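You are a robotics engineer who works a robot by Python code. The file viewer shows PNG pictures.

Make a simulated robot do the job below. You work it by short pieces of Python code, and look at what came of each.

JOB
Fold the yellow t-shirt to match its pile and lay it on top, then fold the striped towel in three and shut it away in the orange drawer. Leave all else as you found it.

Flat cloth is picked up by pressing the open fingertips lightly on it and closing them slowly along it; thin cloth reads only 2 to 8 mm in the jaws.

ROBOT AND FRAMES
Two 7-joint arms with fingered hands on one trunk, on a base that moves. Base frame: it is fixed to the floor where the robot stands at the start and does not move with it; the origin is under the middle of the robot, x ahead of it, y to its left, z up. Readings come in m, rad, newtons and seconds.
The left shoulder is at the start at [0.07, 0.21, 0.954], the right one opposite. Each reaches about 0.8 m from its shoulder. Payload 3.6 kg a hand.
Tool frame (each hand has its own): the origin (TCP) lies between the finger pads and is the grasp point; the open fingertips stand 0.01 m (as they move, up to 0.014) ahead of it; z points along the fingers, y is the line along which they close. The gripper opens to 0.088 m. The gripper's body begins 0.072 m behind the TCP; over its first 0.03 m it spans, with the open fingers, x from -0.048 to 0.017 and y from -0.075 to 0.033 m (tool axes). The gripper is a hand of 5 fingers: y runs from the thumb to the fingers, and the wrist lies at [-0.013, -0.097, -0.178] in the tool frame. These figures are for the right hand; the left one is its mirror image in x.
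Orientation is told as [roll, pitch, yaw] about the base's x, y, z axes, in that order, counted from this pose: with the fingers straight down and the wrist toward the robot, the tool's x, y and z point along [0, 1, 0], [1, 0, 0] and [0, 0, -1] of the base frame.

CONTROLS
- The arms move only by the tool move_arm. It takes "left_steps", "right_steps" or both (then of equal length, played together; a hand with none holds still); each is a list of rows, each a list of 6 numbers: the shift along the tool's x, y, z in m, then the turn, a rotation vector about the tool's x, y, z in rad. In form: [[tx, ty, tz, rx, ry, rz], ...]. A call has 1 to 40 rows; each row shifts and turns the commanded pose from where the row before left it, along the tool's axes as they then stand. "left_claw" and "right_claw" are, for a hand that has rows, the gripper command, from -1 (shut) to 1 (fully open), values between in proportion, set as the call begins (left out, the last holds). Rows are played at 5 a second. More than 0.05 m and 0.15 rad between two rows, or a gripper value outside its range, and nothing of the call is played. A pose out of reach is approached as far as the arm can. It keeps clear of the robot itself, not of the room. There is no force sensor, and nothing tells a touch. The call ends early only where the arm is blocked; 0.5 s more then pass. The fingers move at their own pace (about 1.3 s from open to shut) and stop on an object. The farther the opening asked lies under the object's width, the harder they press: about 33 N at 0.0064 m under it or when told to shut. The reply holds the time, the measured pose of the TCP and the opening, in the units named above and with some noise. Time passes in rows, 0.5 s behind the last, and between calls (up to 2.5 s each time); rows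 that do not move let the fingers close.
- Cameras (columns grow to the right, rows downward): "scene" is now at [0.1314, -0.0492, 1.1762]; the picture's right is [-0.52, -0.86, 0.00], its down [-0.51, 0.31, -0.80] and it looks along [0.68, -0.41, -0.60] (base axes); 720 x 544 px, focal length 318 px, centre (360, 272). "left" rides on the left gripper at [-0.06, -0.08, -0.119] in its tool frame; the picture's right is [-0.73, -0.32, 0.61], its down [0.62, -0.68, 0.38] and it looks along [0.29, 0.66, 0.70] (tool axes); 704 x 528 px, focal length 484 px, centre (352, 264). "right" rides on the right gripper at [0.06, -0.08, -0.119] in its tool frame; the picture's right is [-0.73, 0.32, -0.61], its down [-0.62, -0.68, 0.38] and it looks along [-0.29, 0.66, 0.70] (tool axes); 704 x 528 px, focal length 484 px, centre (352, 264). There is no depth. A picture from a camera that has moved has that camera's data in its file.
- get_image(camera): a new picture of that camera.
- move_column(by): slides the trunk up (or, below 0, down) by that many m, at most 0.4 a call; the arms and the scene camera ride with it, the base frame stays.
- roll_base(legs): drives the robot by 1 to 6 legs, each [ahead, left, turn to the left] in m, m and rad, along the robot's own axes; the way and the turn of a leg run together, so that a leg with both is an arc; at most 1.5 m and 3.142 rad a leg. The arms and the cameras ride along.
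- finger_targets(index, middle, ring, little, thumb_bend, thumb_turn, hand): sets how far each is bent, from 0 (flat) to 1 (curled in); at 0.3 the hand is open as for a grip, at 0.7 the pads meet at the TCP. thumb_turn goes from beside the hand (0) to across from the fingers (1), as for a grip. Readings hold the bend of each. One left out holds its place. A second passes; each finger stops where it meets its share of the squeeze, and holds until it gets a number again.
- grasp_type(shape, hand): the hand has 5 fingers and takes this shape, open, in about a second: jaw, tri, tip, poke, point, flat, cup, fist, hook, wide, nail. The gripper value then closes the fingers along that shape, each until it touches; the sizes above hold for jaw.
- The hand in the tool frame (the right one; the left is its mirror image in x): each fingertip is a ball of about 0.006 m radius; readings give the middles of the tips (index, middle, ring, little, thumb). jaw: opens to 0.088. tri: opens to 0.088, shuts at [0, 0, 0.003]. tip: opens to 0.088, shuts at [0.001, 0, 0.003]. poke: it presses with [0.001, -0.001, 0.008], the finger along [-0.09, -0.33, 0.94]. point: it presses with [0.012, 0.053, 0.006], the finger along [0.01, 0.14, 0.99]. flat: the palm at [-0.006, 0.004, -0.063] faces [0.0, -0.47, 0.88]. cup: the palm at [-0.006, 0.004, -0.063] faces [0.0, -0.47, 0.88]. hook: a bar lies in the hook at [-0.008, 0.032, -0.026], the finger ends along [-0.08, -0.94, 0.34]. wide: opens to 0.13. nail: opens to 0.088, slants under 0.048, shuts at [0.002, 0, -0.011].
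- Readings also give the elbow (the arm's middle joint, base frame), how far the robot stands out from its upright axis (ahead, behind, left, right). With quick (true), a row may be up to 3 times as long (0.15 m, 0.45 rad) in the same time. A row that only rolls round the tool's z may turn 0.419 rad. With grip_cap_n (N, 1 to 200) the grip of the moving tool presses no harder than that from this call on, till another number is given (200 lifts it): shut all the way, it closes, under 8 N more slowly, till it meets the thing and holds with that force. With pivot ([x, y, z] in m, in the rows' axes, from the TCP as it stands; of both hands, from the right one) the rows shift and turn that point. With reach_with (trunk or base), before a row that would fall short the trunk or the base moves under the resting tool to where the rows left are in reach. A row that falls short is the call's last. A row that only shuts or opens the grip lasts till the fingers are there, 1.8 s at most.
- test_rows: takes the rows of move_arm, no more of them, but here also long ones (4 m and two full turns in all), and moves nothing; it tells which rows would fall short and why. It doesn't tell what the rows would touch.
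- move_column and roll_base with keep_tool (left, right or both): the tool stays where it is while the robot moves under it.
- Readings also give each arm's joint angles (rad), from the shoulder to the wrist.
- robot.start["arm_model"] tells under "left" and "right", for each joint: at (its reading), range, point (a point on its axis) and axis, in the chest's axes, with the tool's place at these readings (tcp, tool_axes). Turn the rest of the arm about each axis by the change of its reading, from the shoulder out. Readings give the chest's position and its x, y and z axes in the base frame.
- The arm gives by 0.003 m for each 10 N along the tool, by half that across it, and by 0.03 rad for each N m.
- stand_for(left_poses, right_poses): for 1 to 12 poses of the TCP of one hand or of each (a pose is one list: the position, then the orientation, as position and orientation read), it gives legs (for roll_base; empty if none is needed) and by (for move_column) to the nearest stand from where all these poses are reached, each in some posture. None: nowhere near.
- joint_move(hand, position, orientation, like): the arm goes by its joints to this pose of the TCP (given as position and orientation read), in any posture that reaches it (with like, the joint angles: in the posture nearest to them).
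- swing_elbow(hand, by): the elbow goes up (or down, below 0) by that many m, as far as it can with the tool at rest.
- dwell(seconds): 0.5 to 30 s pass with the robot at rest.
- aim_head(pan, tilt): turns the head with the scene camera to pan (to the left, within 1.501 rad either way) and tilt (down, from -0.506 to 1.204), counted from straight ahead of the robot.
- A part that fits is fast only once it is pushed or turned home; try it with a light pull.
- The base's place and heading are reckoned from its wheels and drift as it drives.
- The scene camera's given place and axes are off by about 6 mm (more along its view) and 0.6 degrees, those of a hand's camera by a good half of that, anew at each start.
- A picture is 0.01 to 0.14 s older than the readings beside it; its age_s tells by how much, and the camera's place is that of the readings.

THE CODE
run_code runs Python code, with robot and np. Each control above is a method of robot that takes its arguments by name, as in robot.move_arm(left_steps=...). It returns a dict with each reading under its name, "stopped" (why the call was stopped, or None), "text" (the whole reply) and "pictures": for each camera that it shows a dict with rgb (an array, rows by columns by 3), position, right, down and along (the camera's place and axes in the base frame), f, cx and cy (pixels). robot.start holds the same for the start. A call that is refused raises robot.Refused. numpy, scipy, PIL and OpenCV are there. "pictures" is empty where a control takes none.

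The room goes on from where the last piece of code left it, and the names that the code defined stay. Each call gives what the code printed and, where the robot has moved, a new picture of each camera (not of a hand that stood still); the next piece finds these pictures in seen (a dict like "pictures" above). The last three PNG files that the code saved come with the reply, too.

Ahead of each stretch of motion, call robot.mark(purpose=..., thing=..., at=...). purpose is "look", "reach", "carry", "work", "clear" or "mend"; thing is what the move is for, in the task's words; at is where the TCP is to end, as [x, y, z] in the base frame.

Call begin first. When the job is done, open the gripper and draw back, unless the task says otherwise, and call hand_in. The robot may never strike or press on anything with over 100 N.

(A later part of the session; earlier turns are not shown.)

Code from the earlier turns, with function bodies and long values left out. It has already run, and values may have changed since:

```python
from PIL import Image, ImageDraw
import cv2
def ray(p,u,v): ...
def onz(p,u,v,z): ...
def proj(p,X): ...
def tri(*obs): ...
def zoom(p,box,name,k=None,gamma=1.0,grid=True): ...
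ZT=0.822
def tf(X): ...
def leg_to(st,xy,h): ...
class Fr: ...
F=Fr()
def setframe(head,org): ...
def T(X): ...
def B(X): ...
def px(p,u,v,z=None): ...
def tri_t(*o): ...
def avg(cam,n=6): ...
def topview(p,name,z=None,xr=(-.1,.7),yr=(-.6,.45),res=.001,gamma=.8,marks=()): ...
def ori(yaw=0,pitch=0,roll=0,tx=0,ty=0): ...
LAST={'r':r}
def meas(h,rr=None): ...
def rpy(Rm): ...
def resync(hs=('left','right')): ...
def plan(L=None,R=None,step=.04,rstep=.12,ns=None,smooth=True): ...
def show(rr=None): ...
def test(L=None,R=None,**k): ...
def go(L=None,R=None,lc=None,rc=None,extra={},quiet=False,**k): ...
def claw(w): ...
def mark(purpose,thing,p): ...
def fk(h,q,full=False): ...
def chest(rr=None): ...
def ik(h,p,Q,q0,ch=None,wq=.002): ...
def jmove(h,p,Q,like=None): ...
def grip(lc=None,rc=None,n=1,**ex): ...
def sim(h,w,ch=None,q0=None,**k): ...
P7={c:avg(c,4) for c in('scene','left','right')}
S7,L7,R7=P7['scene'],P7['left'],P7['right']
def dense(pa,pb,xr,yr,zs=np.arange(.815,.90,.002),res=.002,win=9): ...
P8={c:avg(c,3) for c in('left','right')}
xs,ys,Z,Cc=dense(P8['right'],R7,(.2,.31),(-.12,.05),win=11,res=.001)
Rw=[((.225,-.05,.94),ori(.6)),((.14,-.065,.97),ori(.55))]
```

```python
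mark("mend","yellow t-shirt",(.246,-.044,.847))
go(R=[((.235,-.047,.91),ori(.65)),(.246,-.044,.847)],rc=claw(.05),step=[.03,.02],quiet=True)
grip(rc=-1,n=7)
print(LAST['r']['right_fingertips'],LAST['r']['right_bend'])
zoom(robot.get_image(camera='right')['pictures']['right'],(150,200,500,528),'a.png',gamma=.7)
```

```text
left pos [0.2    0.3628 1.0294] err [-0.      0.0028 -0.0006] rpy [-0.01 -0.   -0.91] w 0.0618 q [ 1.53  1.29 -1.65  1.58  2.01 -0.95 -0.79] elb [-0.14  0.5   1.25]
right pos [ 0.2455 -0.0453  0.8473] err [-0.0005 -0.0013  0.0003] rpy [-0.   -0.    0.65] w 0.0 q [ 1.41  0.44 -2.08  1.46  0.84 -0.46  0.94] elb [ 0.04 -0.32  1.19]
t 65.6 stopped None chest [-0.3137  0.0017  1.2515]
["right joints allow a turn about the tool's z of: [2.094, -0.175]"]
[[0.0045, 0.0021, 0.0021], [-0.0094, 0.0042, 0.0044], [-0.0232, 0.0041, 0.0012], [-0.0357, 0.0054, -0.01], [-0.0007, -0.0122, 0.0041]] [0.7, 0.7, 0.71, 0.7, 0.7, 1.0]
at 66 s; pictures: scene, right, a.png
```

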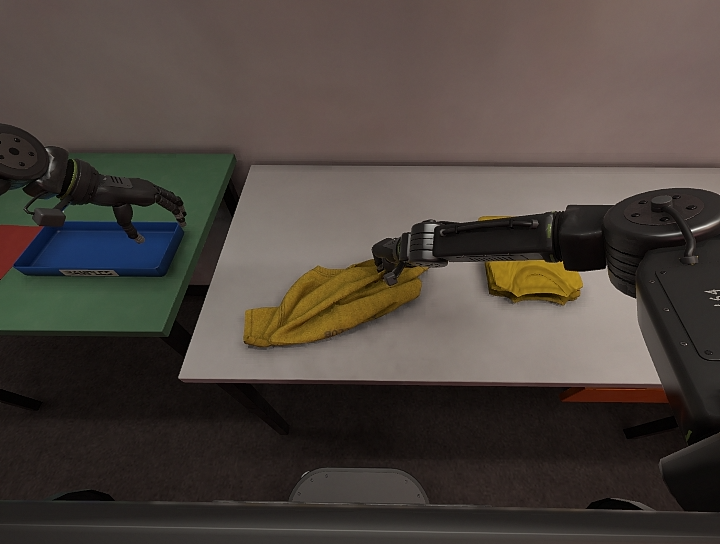

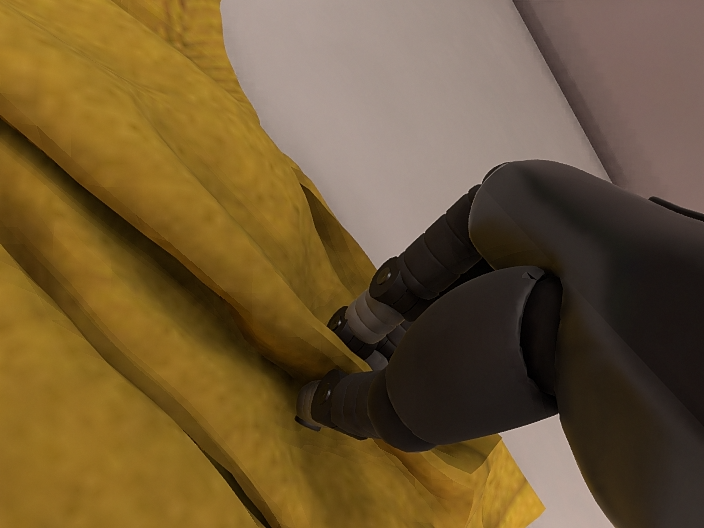

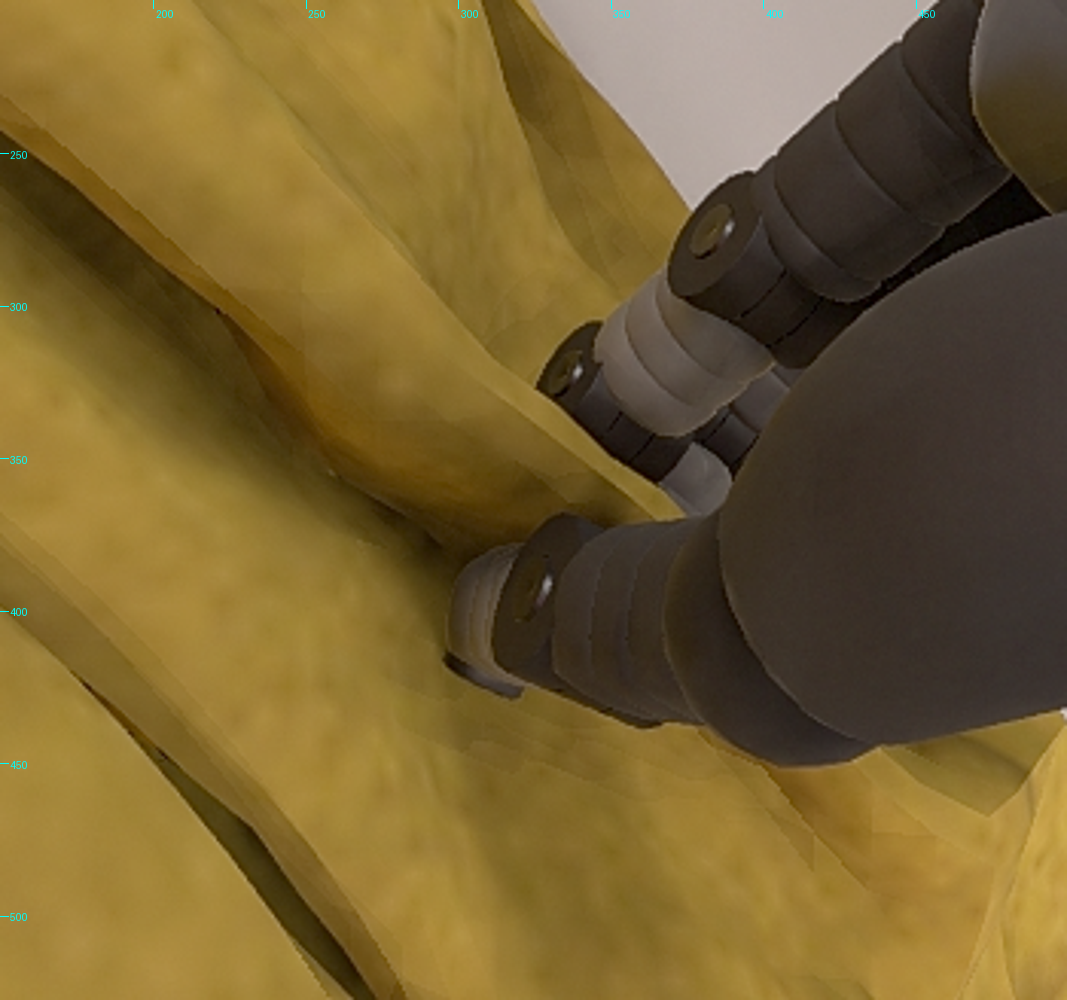

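```python
Rw=[((.23,-.05,.93),ori(.6)),((.14,-.065,.98),ori(.55))]
mark("work","yellow t-shirt",(.04,-.08,.88))
go(R=Rw,step=.02)
```

```text
left pos [0.1999 0.3626 1.0294] err [-0.0001  0.0026 -0.0006] rpy [-0.01 -0.   -0.91] w 0.0618 q [ 1.52  1.28 -1.66  1.58  2.01 -0.94 -0.8 ] elb [-0.14  0.5   1.25]
right pos [ 0.14   -0.0645  0.9813] err [0.     0.0005 0.0013] rpy [-0.    0.    0.55] w 0.0 q [ 1.68  0.74 -2.04  2.17  0.75 -0.89  1.25] elb [ 0.   -0.39  1.27]
t 68.8 stopped None chest [-0.3127  0.0004  1.2546]
["right joints allow a turn about the tool's z of: [2.443, -0.524]"]
at 69 s; pictures: scene, right
```

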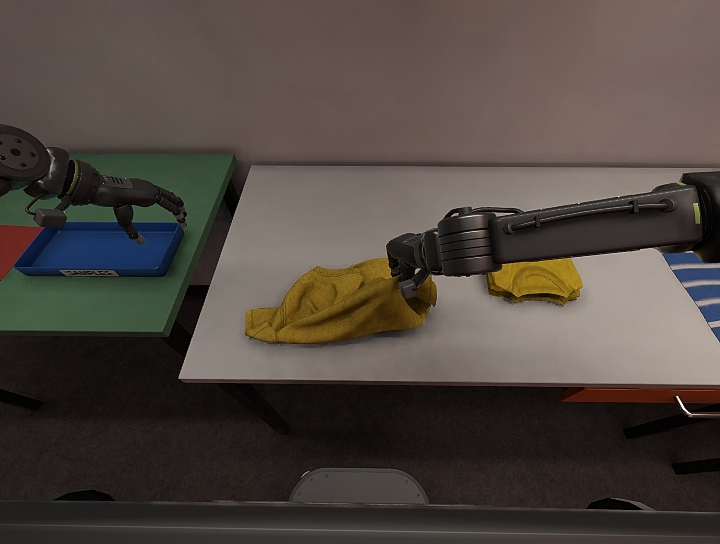

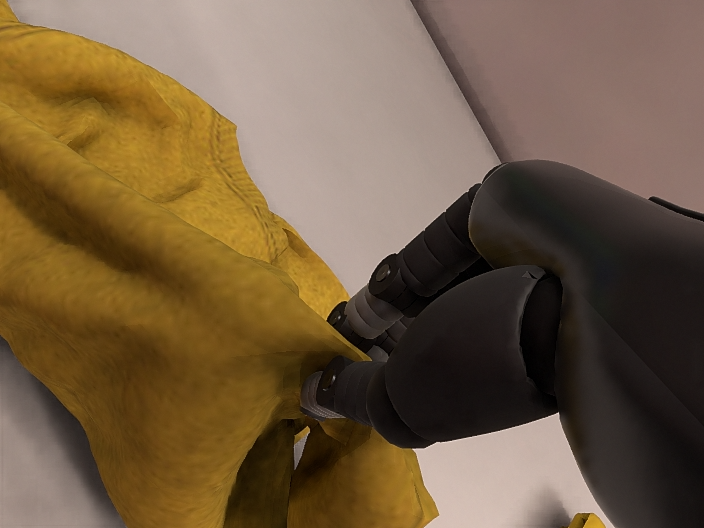

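```python
Rw=[((.04,-.08,.96),ori(.7)),((.0,-.085,.89),ori(.75))]
test(R=Rw)
mark("work","yellow t-shirt",Rw[-1][0])
ok=go(R=Rw,step=.025,quiet=True)
if ok:
    mark("clear","yellow t-shirt",(.2,-.22,1.0))
    grip(rc=claw(.05),n=3)
    go(R=[((.02,-.10,.96),ori(.75)),((.2,-.24,1.02),ori(.8))],step=.045)
P9={c:avg(c,4) for c in('scene','left','right')}
topview(P9['scene'],'a.png',z=ZT+.015,xr=(-.1,.5),yr=(-.35,.4),res=.0006,gamma=.65)
```

```text
6 rows: every row is in reach
right fingertips at the last pose, as now bent (base frame): [[1.181, 0.246, 0.887], [1.18, 0.232, 0.886], [1.176, 0.218, 0.889], [1.175, 0.206, 0.9], [1.169, 0.243, 0.887]]
left pos [0.1996 0.361  1.0288] err [-0.0004  0.001  -0.0012] rpy [-0.01 -0.   -0.91] w 0.0618 q [ 1.53  1.28 -1.66  1.58  2.01 -0.94 -0.8 ] elb [-0.14  0.5   1.25]
right pos [-0.0003 -0.0852  0.8906] err [-0.0003 -0.0002  0.0006] rpy [-0.    0.    0.75] w 0.0491 q [ 1.36  0.87 -2.2   2.44  0.16 -0.95  1.34] elb [-0.03 -0.43  1.19]
t 74.0 stopped None chest [-0.313   0.0002  1.2541]
["right joints allow a turn about the tool's z of: [0.349, -0.698]"]
left pos [0.1997 0.3611 1.0288] err [-0.0003  0.0011 -0.0012] rpy [-0.01 -0.   -0.91] w 0.0618 q [ 1.53  1.28 -1.65  1.58  2.01 -0.95 -0.79] elb [-0.14  0.5   1.25]
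right pos [ 0.0156 -0.0947  0.9397] err [-0.1844  0.1453 -0.0803] rpy [-0.    0.    0.75] w 0.0491 q [ 1.55  0.94 -2.19  2.52  0.37 -0.92  1.26] elb [-0.04 -0.44  1.23]
t 74.9 stopped None chest [-0.3125  0.0012  1.2508]
['right hand out of reach, approached as far as the arm can: row 2 (row 2: joint 4 at its end (1 is at the shoulder); short by 0.023 m and 0.0 rad)', "right joints allow a turn about the tool's z of: [0.0, -0.698]"]
!! ended early
at 75 s; pictures: scene, right, a.png
```

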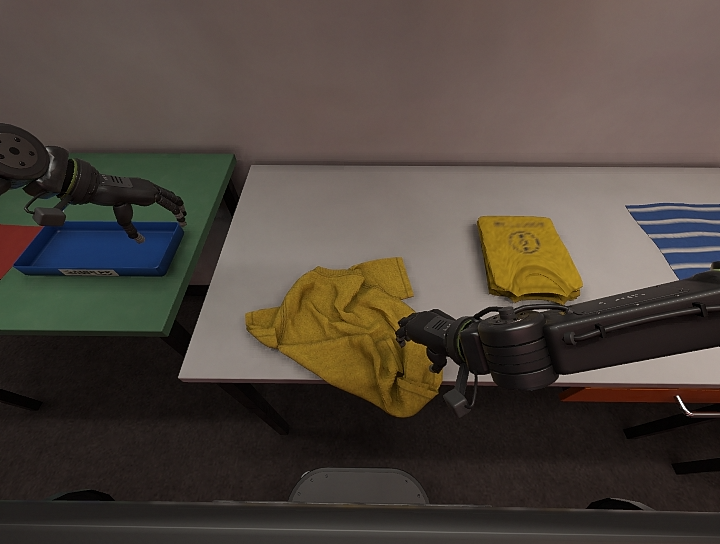

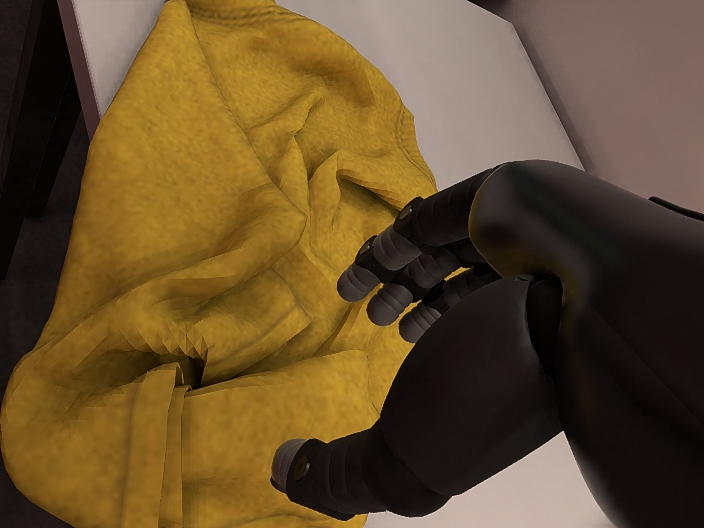

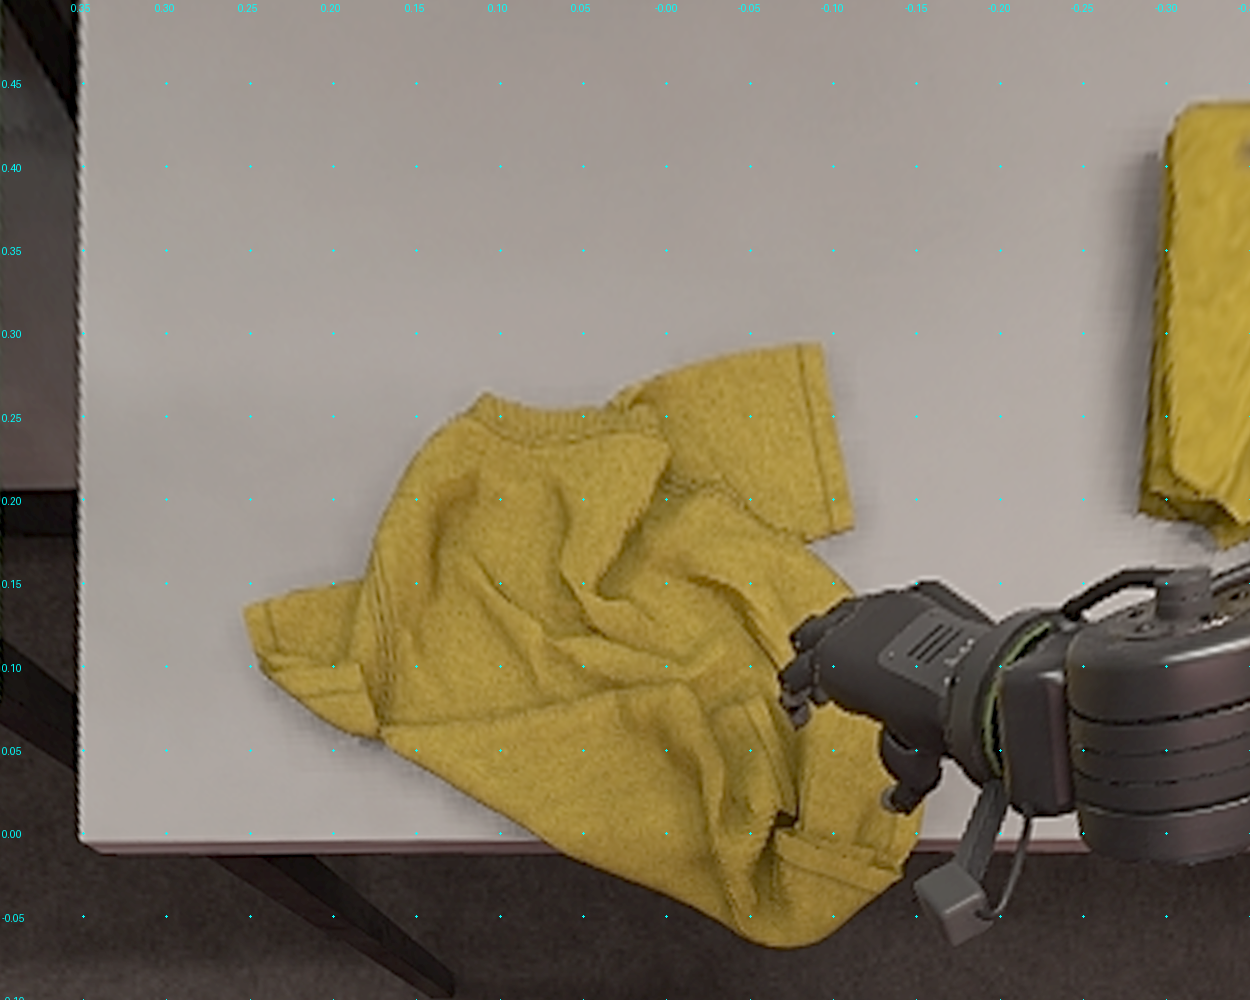

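```python
gl=np.array([.137,.205,.833]);gr=np.array([.268,-.025,.833])
Lw=[((.15,.25,.96),ori(-.2)),(gl+[0,0,.055],ori(.12))]
Rw=[((.14,-.07,.95),ori(.55)),(gr+[0,0,.055],ori(.3))]
test(Lw,Rw)
mark("reach","yellow t-shirt",gr)
go(Lw,Rw,lc=claw(.045),rc=claw(.045),step=.04)
P10={c:avg(c,3) for c in('scene','left','right')}
```

```text
10 rows: every row is in reach
left fingertips at the last pose, as now bent (base frame): [[1.512, 0.298, 0.884], [1.522, 0.308, 0.885], [1.532, 0.317, 0.888], [1.542, 0.326, 0.899], [1.463, 0.35, 0.885]]
right fingertips at the last pose, as now bent (base frame): [[1.426, 0.064, 0.885], [1.419, 0.053, 0.885], [1.412, 0.04, 0.887], [1.406, 0.029, 0.899], [1.37, 0.094, 0.886]]
left pos [0.1364 0.2042 0.8882] err [-0.0006 -0.0008  0.0002] rpy [-0.    0.01  0.12] w 0.0448 q [ 1.19  0.99 -1.8   2.13  0.39 -1.18  1.61] elb [-0.08  0.45  1.18]
right pos [ 0.2664 -0.0253  0.8892] err [-0.0016 -0.0003  0.0012] rpy [0.01 0.   0.3 ] w 0.045 q [ 1.46  0.37 -2.01  1.48  0.78 -0.76  1.32] elb [ 0.05 -0.29  1.21]
t 77.4 stopped None chest [-0.3131  0.0016  1.2534]
["left joints allow a turn about the tool's z of: [0.873, -1.396]", "right joints allow a turn about the tool's z of: [1.571, -0.349]"]
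at 77 s; pictures: scene, right, left
```

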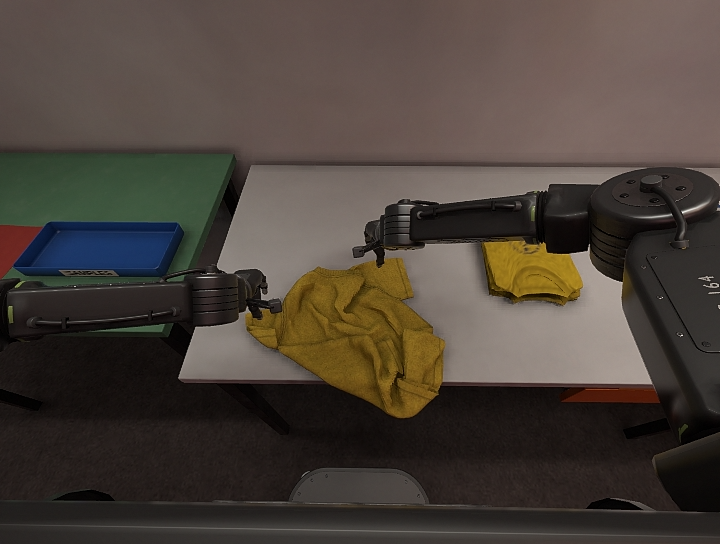

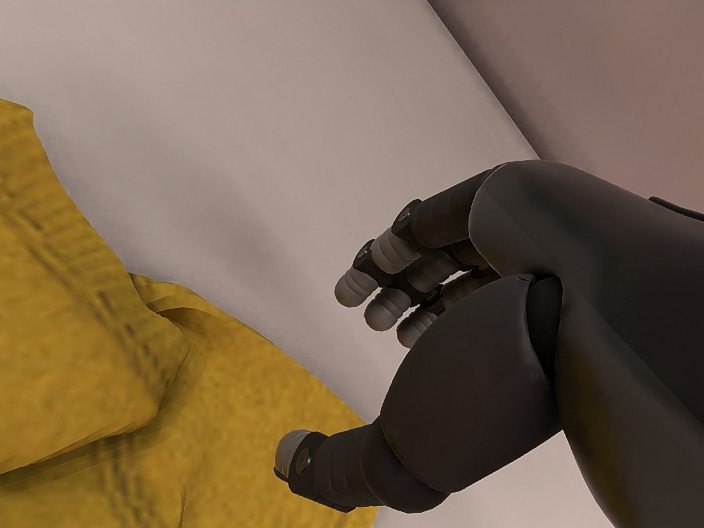

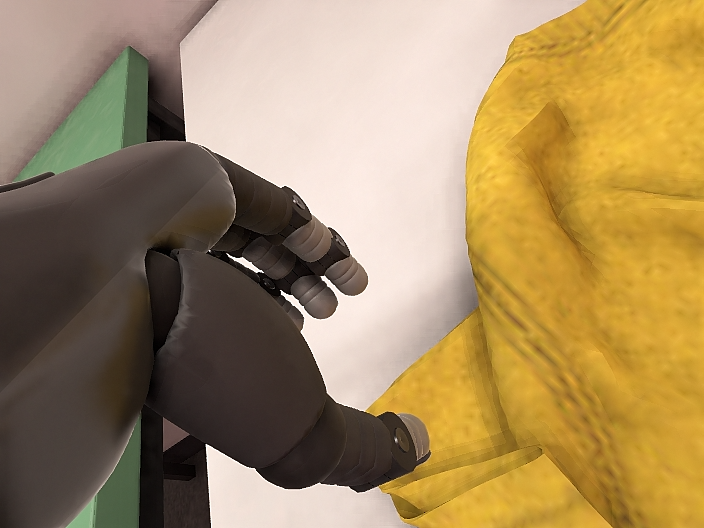

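```python
def overlay(p,h,pos,Q,name,gamma=.8,k=1.5):
    tips=np.array(LAST['r'][h+'_fingertips']);W_=np.array(pos)+tips@Q.T
    uv=proj(p,B(W_));im=Image.fromarray((255*(p['rgb']/255.)**gamma).astype(np.uint8));im=im.resize((int(im.width*k),int(im.height*k)));d=ImageDraw.Draw(im)
    for i,(u,v) in enumerate(uv*k): d.ellipse([u-6,v-6,u+6,v+6],outline=(255,0,0) if i<4 else (0,0,255),width=2)
    u,v=proj(p,B(pos))*k;d.line([u-5,v,u+5,v],fill=(0,255,0),width=2);d.line([u,v-5,u,v+5],fill=(0,255,0),width=2);im.save(name)
overlay(P10['left'],'left',gl,ori(.12),'a.png');overlay(P10['right'],'right',gr,ori(.3),'b.png')
print(tri_t((P10['left'],478,308),(P9['left'],628,158)), tri_t((P10['right'],33,110),(P10['left'],514,36)))
Image.fromarray(P9['left']['rgb']).save('c.png')
```

```text
(array([0.1594, 0.1773, 0.837 ]), [array([-0.8, -3.7]), array([2.3, 0.7])]) (array([0.259 , 0.1034, 0.8481]), [array([ 1.9, -5.6]), array([4.3, 1.5])])
at 77 s; pictures: a.png, b.png, c.png
```

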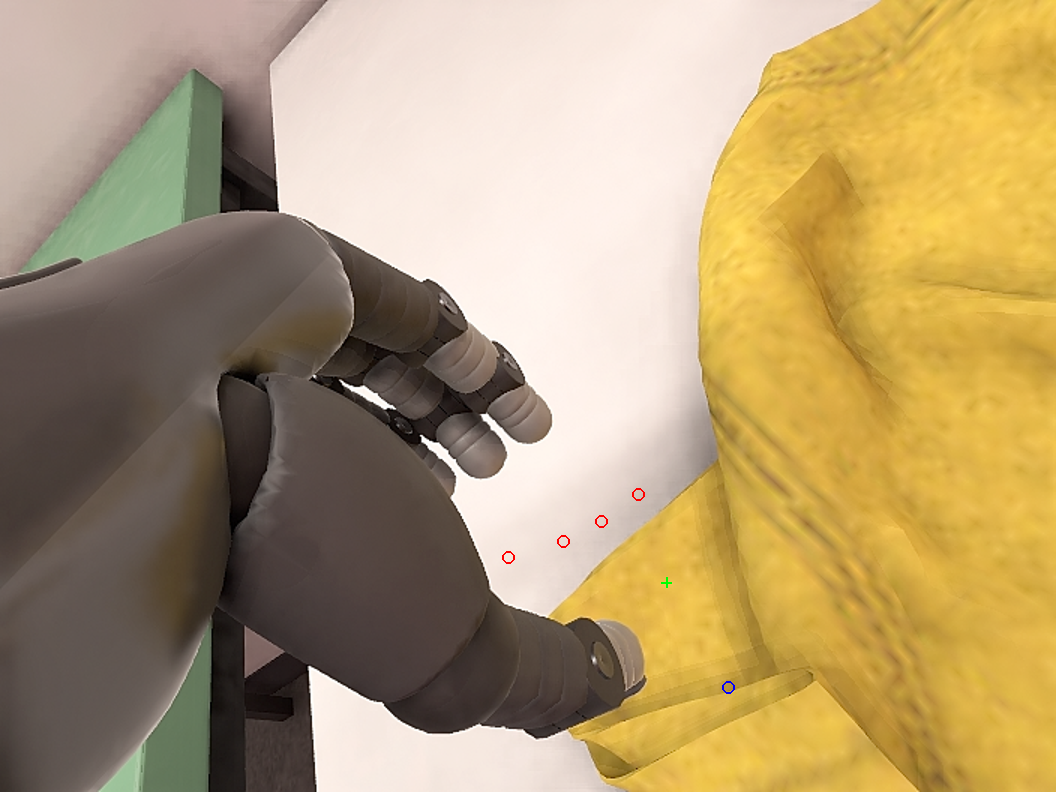

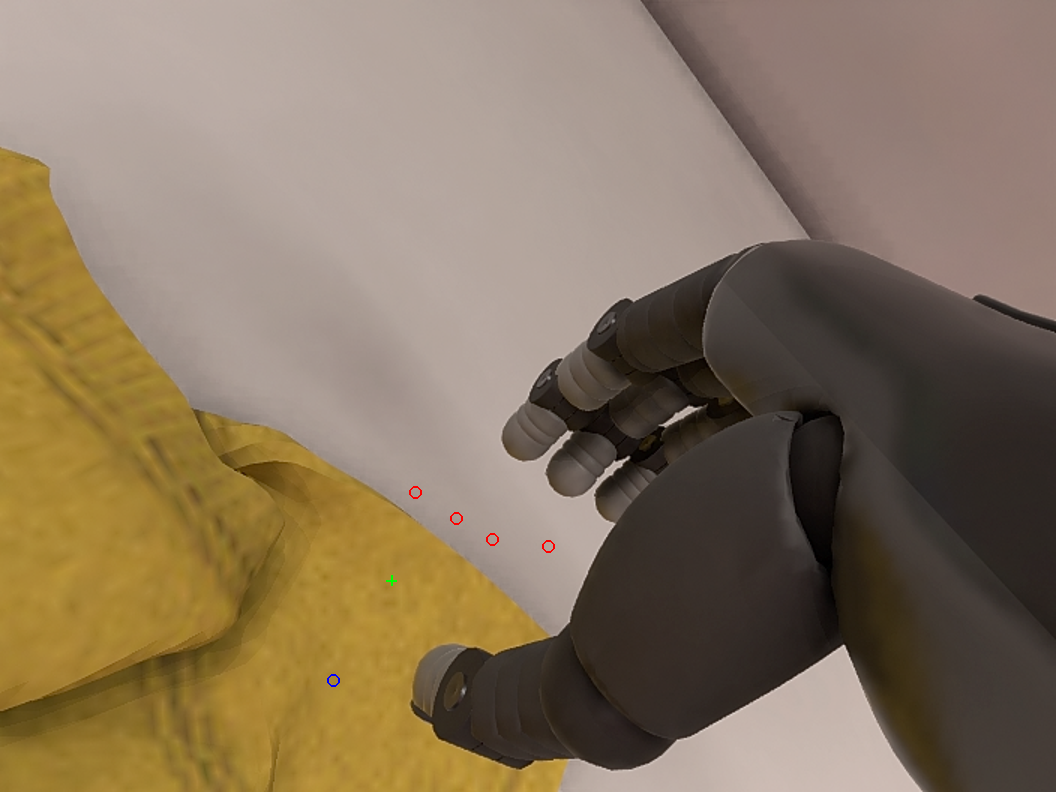

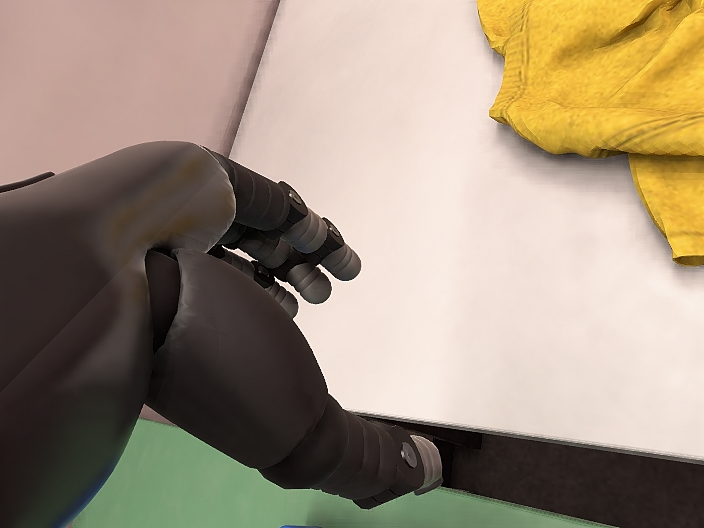

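```python
gl=np.array([.141,.200,.833]);gr=np.array([.269,-.018,.833])
go([(gl,ori(.15))],[(gr,ori(.3))],step=.015)
def tipz():
    for h in('left','right'):
        p,Q=meas(h);print(h,'tip bottoms',((p+np.array(LAST['r'][h+'_fingertips'])@Q.T)[:,2]-.006).round(4),'bend',LAST['r'][h+'_bend'])
tipz()
```

```text
left pos [0.1406 0.1997 0.8327] err [-0.0004 -0.0003 -0.0003] rpy [-0.   -0.    0.14] w 0.0448 q [ 1.1   0.9  -1.84  1.98  0.27 -1.12  1.71] elb [-0.06  0.44  1.15]
right pos [ 0.2683 -0.0182  0.8325] err [-0.0007 -0.0002 -0.0005] rpy [0.  0.  0.3] w 0.045 q [ 1.32  0.3  -2.01  1.32  0.68 -0.7   1.34] elb [ 0.04 -0.27  1.16]
t 78.7 stopped None chest [-0.3134  0.0015  1.2532]
["left joints allow a turn about the tool's z of: [1.047, -0.349]", "right joints allow a turn about the tool's z of: [1.571, -0.349]"]
left tip bottoms [0.8242 0.8247 0.8267 0.8365 0.8239] bend [0.5, 0.5, 0.49, 0.5, 0.5, 1.0]
right tip bottoms [0.8237 0.8237 0.8251 0.8373 0.8251] bend [0.5, 0.49, 0.49, 0.49, 0.5, 1.0]
at 79 s; pictures: scene, right, left
```

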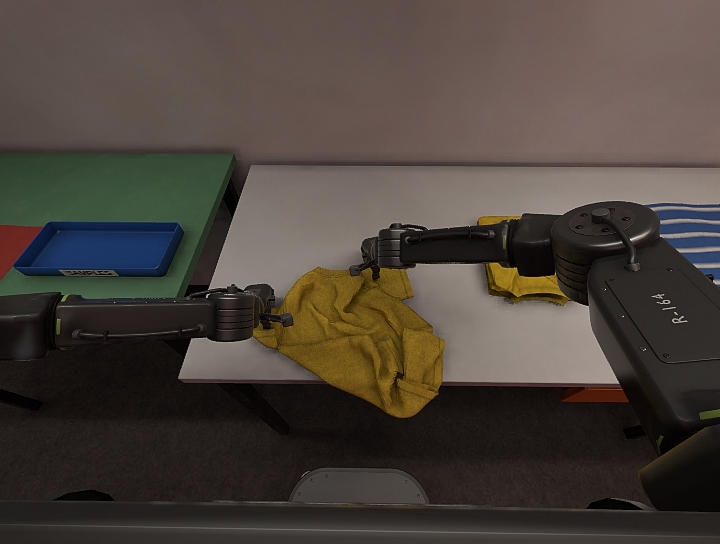

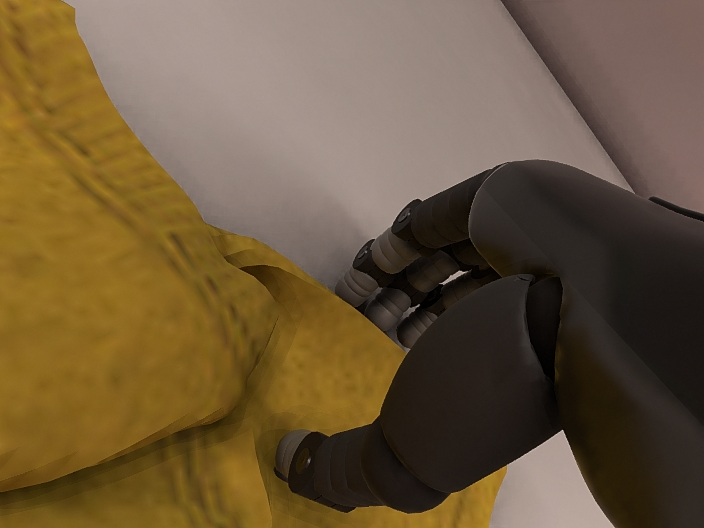

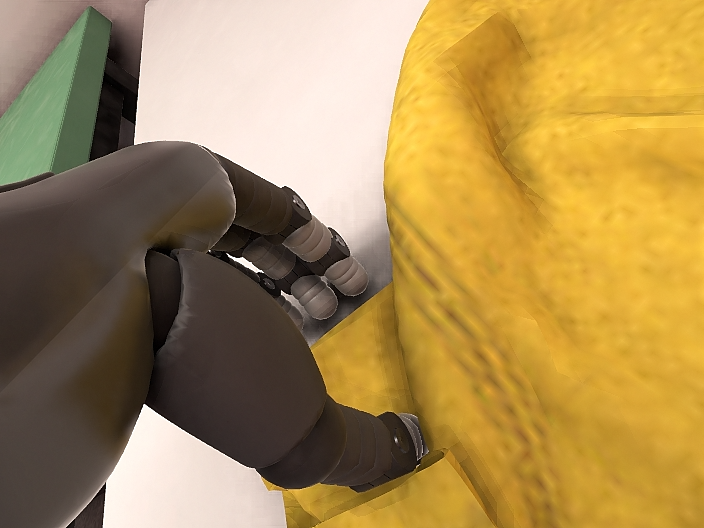

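```python
go([gl-[0,0,.003]],[gr-[0,0,.003]],quiet=True);tipz()
def close(hs,n=8,cap=None):
    kw={} if cap is None else {'grip_cap_n':cap}
    grip(lc=-1 if 'l' in hs else None,rc=-1 if 'r' in hs else None,n=n,**kw)
close('lr',n=6);tipz()
print(LAST['r']['left_fingertips'],LAST['r']['right_fingertips'])
```

```text
left tip bottoms [0.8218 0.8224 0.8243 0.8342 0.8217] bend [0.5, 0.5, 0.49, 0.5, 0.5, 1.0]
right tip bottoms [0.8223 0.8222 0.8235 0.8357 0.8237] bend [0.5, 0.49, 0.49, 0.49, 0.5, 1.0]
left pos [0.1399 0.2002 0.8322] err [-0.0011  0.0002  0.0022] rpy [-0.01 -0.    0.14] w 0.0 q [ 1.09  0.9  -1.84  1.98  0.27 -1.11  1.71] elb [-0.06  0.43  1.15]
right pos [ 0.2689 -0.0181  0.8312] err [-0.0001 -0.0001  0.0012] rpy [0.01 0.   0.3 ] w 0.0 q [ 1.32  0.29 -2.01  1.31  0.69 -0.69  1.34] elb [ 0.05 -0.27  1.17]
t 81.3 stopped None chest [-0.3146 -0.0008  1.2537]
["left joints allow a turn about the tool's z of: [1.047, -0.349]", "right joints allow a turn about the tool's z of: [1.571, -0.349]"]
left tip bottoms [0.8231 0.8224 0.8254 0.8359 0.8238] bend [0.71, 0.71, 0.71, 0.72, 0.69, 1.0]
right tip bottoms [0.8222 0.8212 0.8253 0.8351 0.8221] bend [0.69, 0.71, 0.72, 0.71, 0.69, 1.0]
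[[-0.0057, 0.0001, 0.0031], [0.0097, 0.0032, 0.0037], [0.0227, 0.0009, 0.0007], [0.0354, 0.0011, -0.0099], [0.0012, -0.0127, 0.0024]] [[0.0062, 0.0039, 0.003], [-0.0101, 0.0023, 0.0039], [-0.0224, -0.0007, -0.0002], [-0.0369, 0.0032, -0.0101], [-0.0011, -0.0124, 0.0031]]
at 81 s; pictures: scene, right, left
```

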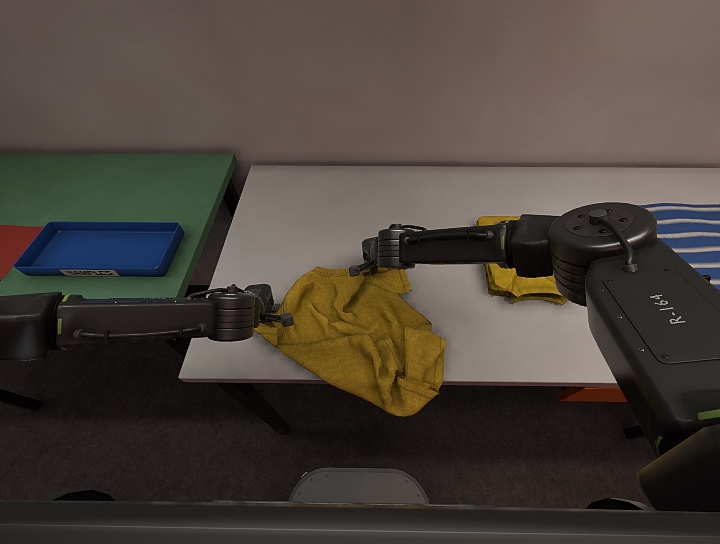

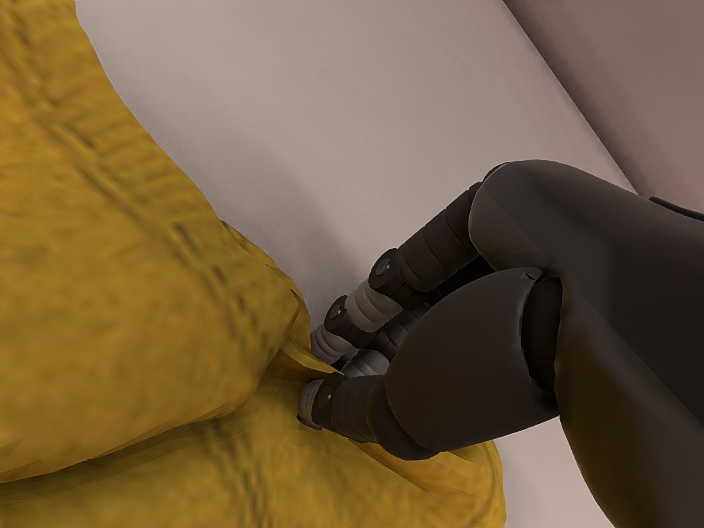

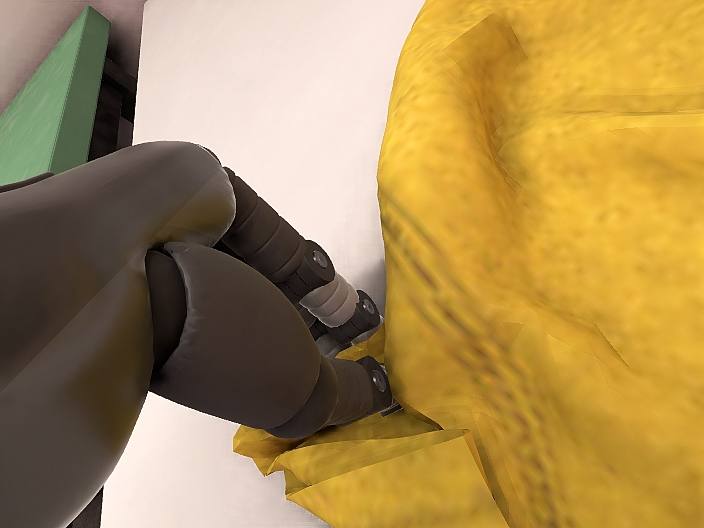

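```python
Lw=[((.15,.20,.92),ori(.05,-.1)),((.22,.205,1.24),ori(-.25,-.8))]
Rw=[((.26,-.04,.92),ori(.3,-.1)),((.22,-.135,1.24),ori(.25,-.8))]
test(Lw,Rw)
mark("work","yellow t-shirt",Rw[-1][0])
go(Lw,Rw,step=[.02,.03])
```

```text
12 rows: every row is in reach
left fingertips at the last pose, as now bent (base frame): [[1.539, 0.257, 1.238], [1.553, 0.265, 1.238], [1.564, 0.273, 1.238], [1.572, 0.285, 1.247], [1.541, 0.266, 1.231]]
right fingertips at the last pose, as now bent (base frame): [[1.289, 0.043, 1.24], [1.281, 0.031, 1.238], [1.268, 0.022, 1.238], [1.255, 0.017, 1.246], [1.278, 0.044, 1.231]]
left pos [0.2191 0.2067 1.2387] err [-0.0009  0.0017 -0.0013] rpy [-0.   -0.8  -0.26] w 0.0 q [ 1.63  1.31 -1.47  2.33  0.4  -0.8   1.3 ] elb [-0.14  0.5   1.26]
right pos [ 0.2189 -0.137   1.2396] err [-0.0011 -0.002  -0.0004] rpy [ 0.   -0.8   0.25] w 0.0 q [ 1.86  1.1  -1.72  2.37  0.3  -1.03  1.52] elb [-0.08 -0.47  1.29]
t 86.0 stopped None chest [-0.3141  0.0007  1.2519]
["left joints allow a turn about the tool's z of: [0.349, -0.698]", "right joints allow a turn about the tool's z of: [0.349, -0.873]"]
at 86 s; pictures: scene, right, left
```

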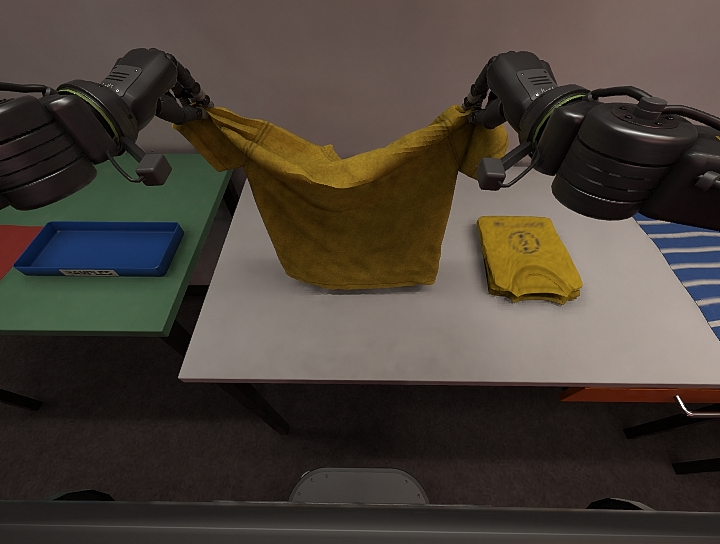

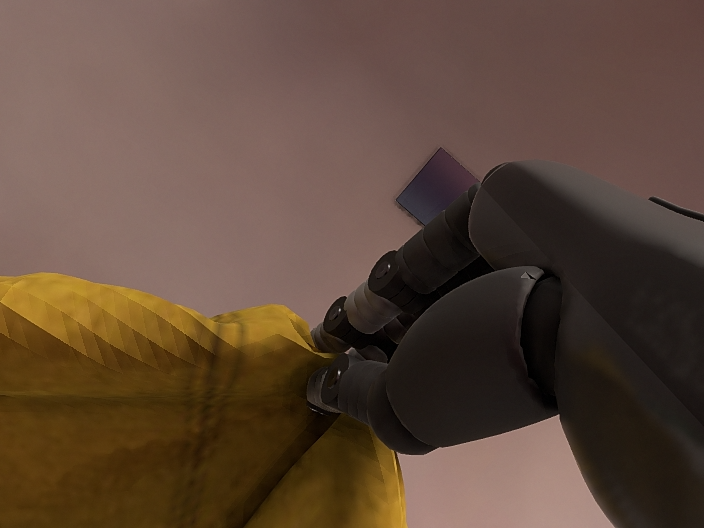

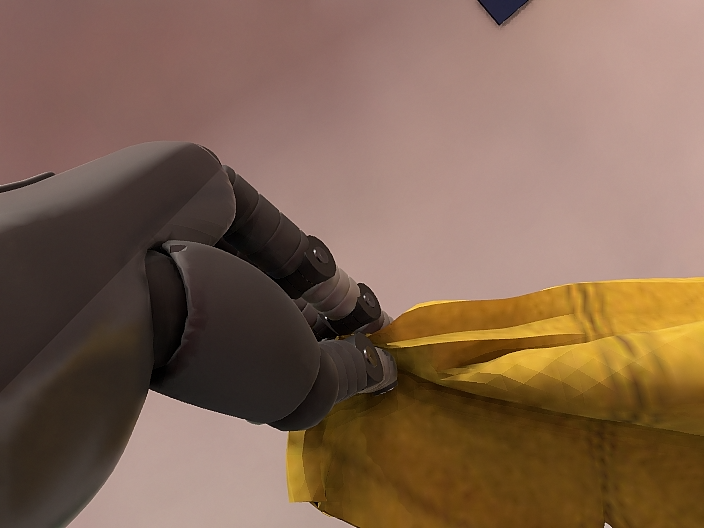

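```python
S11=avg('scene',4);zoom(S11,(160,80,520,310),'a.png',gamma=.6)
def onx(p,u,v,X):
    o,d=ray(p,u,v);o=T(o);d=d@F.R;return o+d*(X-o[0])/d[0]
pl=[onx(S11,u,v,.215) for u,v in[(207,110),(250,150),(300,175),(345,187),(390,170),(430,143),(470,113)]]
print(np.array(pl),sum(np.linalg.norm(np.diff(pl,axis=0),axis=1)))
print([onx(S11,u,v,.22) for u,v in[(289,276),(435,284),(360,290),(246,166),(459,170)]])
```

```text
[[ 0.215   0.2028  1.2364]
 [ 0.215   0.1637  1.1794]
 [ 0.215   0.0989  1.1371]
 [ 0.215   0.0308  1.1148]
 [ 0.215  -0.038   1.1476]
 [ 0.215  -0.0899  1.1926]
 [ 0.215  -0.1333  1.235 ]] 0.42372359495193973
[array([0.22  , 0.1674, 0.8571]), array([ 0.22  , -0.1667,  0.8312]), array([0.22  , 0.007 , 0.8014]), array([0.22  , 0.1795, 1.1488]), array([ 0.22  , -0.1429,  1.145 ])]
at 88 s; pictures: a.png
```

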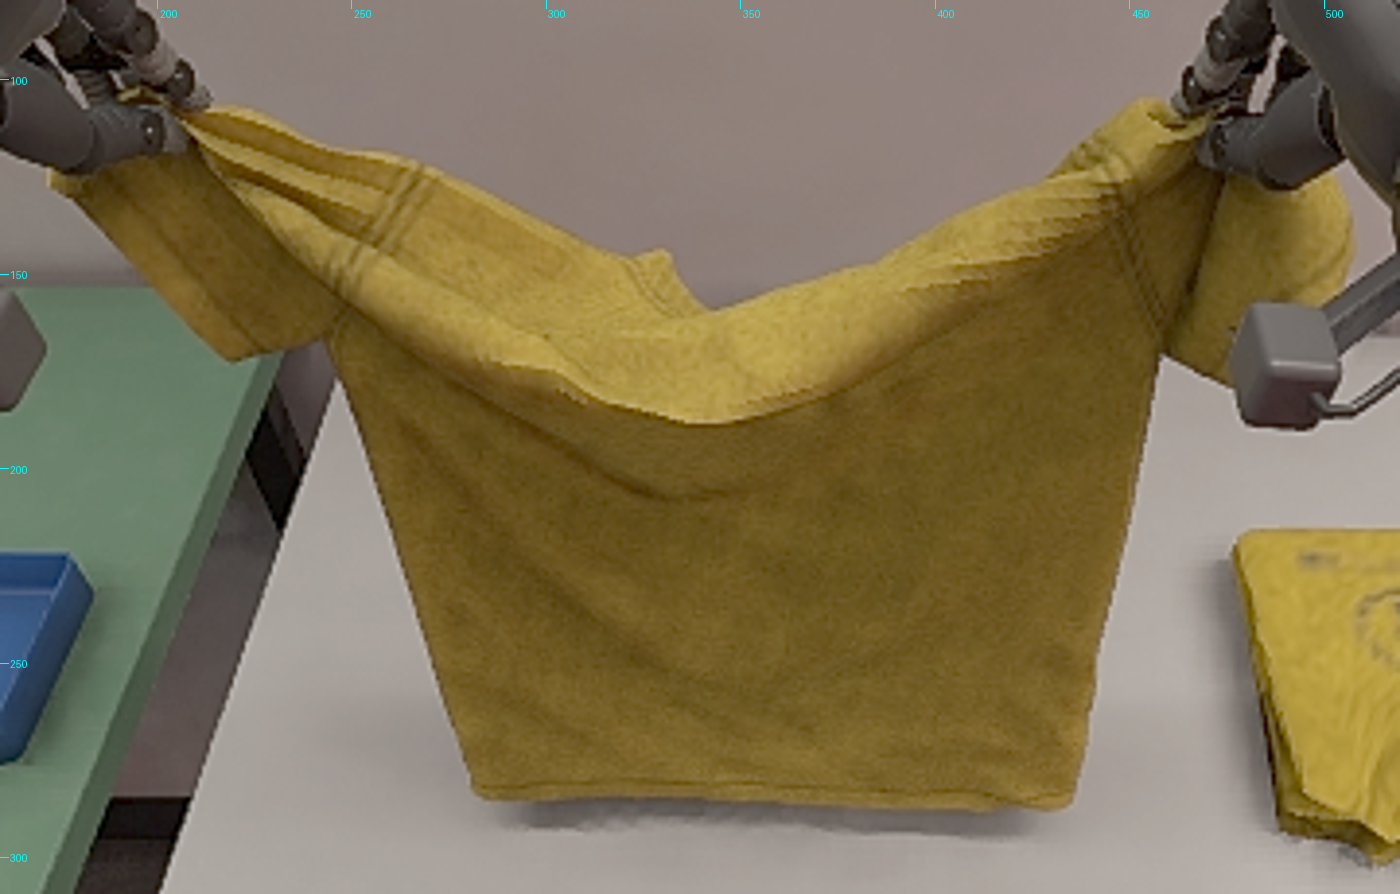

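```python
Lw=[((.22,.235,1.245),ori(-.15,-.85))]
Rw=[((.22,-.145,1.25),ori(.15,-.85))]
mark("work","yellow t-shirt",Rw[-1][0])
go(Lw,Rw,ns=[4])
S11=avg('scene',3);zoom(S11,(140,70,520,310),'a.png',gamma=.6)
```

```text
left pos [0.2184 0.2372 1.2441] err [-0.0016  0.0022 -0.0009] rpy [-0.   -0.85 -0.16] w 0.0 q [ 1.6   1.36 -1.45  2.35  0.3  -0.85  1.37] elb [-0.16  0.51  1.26]
right pos [ 0.2186 -0.1462  1.2482] err [-0.0014 -0.0012 -0.0018] rpy [ 0.   -0.85  0.15] w 0.0 q [ 1.88  1.07 -1.74  2.4   0.24 -1.18  1.58] elb [-0.08 -0.46  1.3 ]
t 90.5 stopped None chest [-0.3139  0.0008  1.2523]
["left joints allow a turn about the tool's z of: [0.524, -0.524]", "right joints allow a turn about the tool's z of: [0.175, -1.047]"]
at 91 s; pictures: scene, right, left, a.png
```

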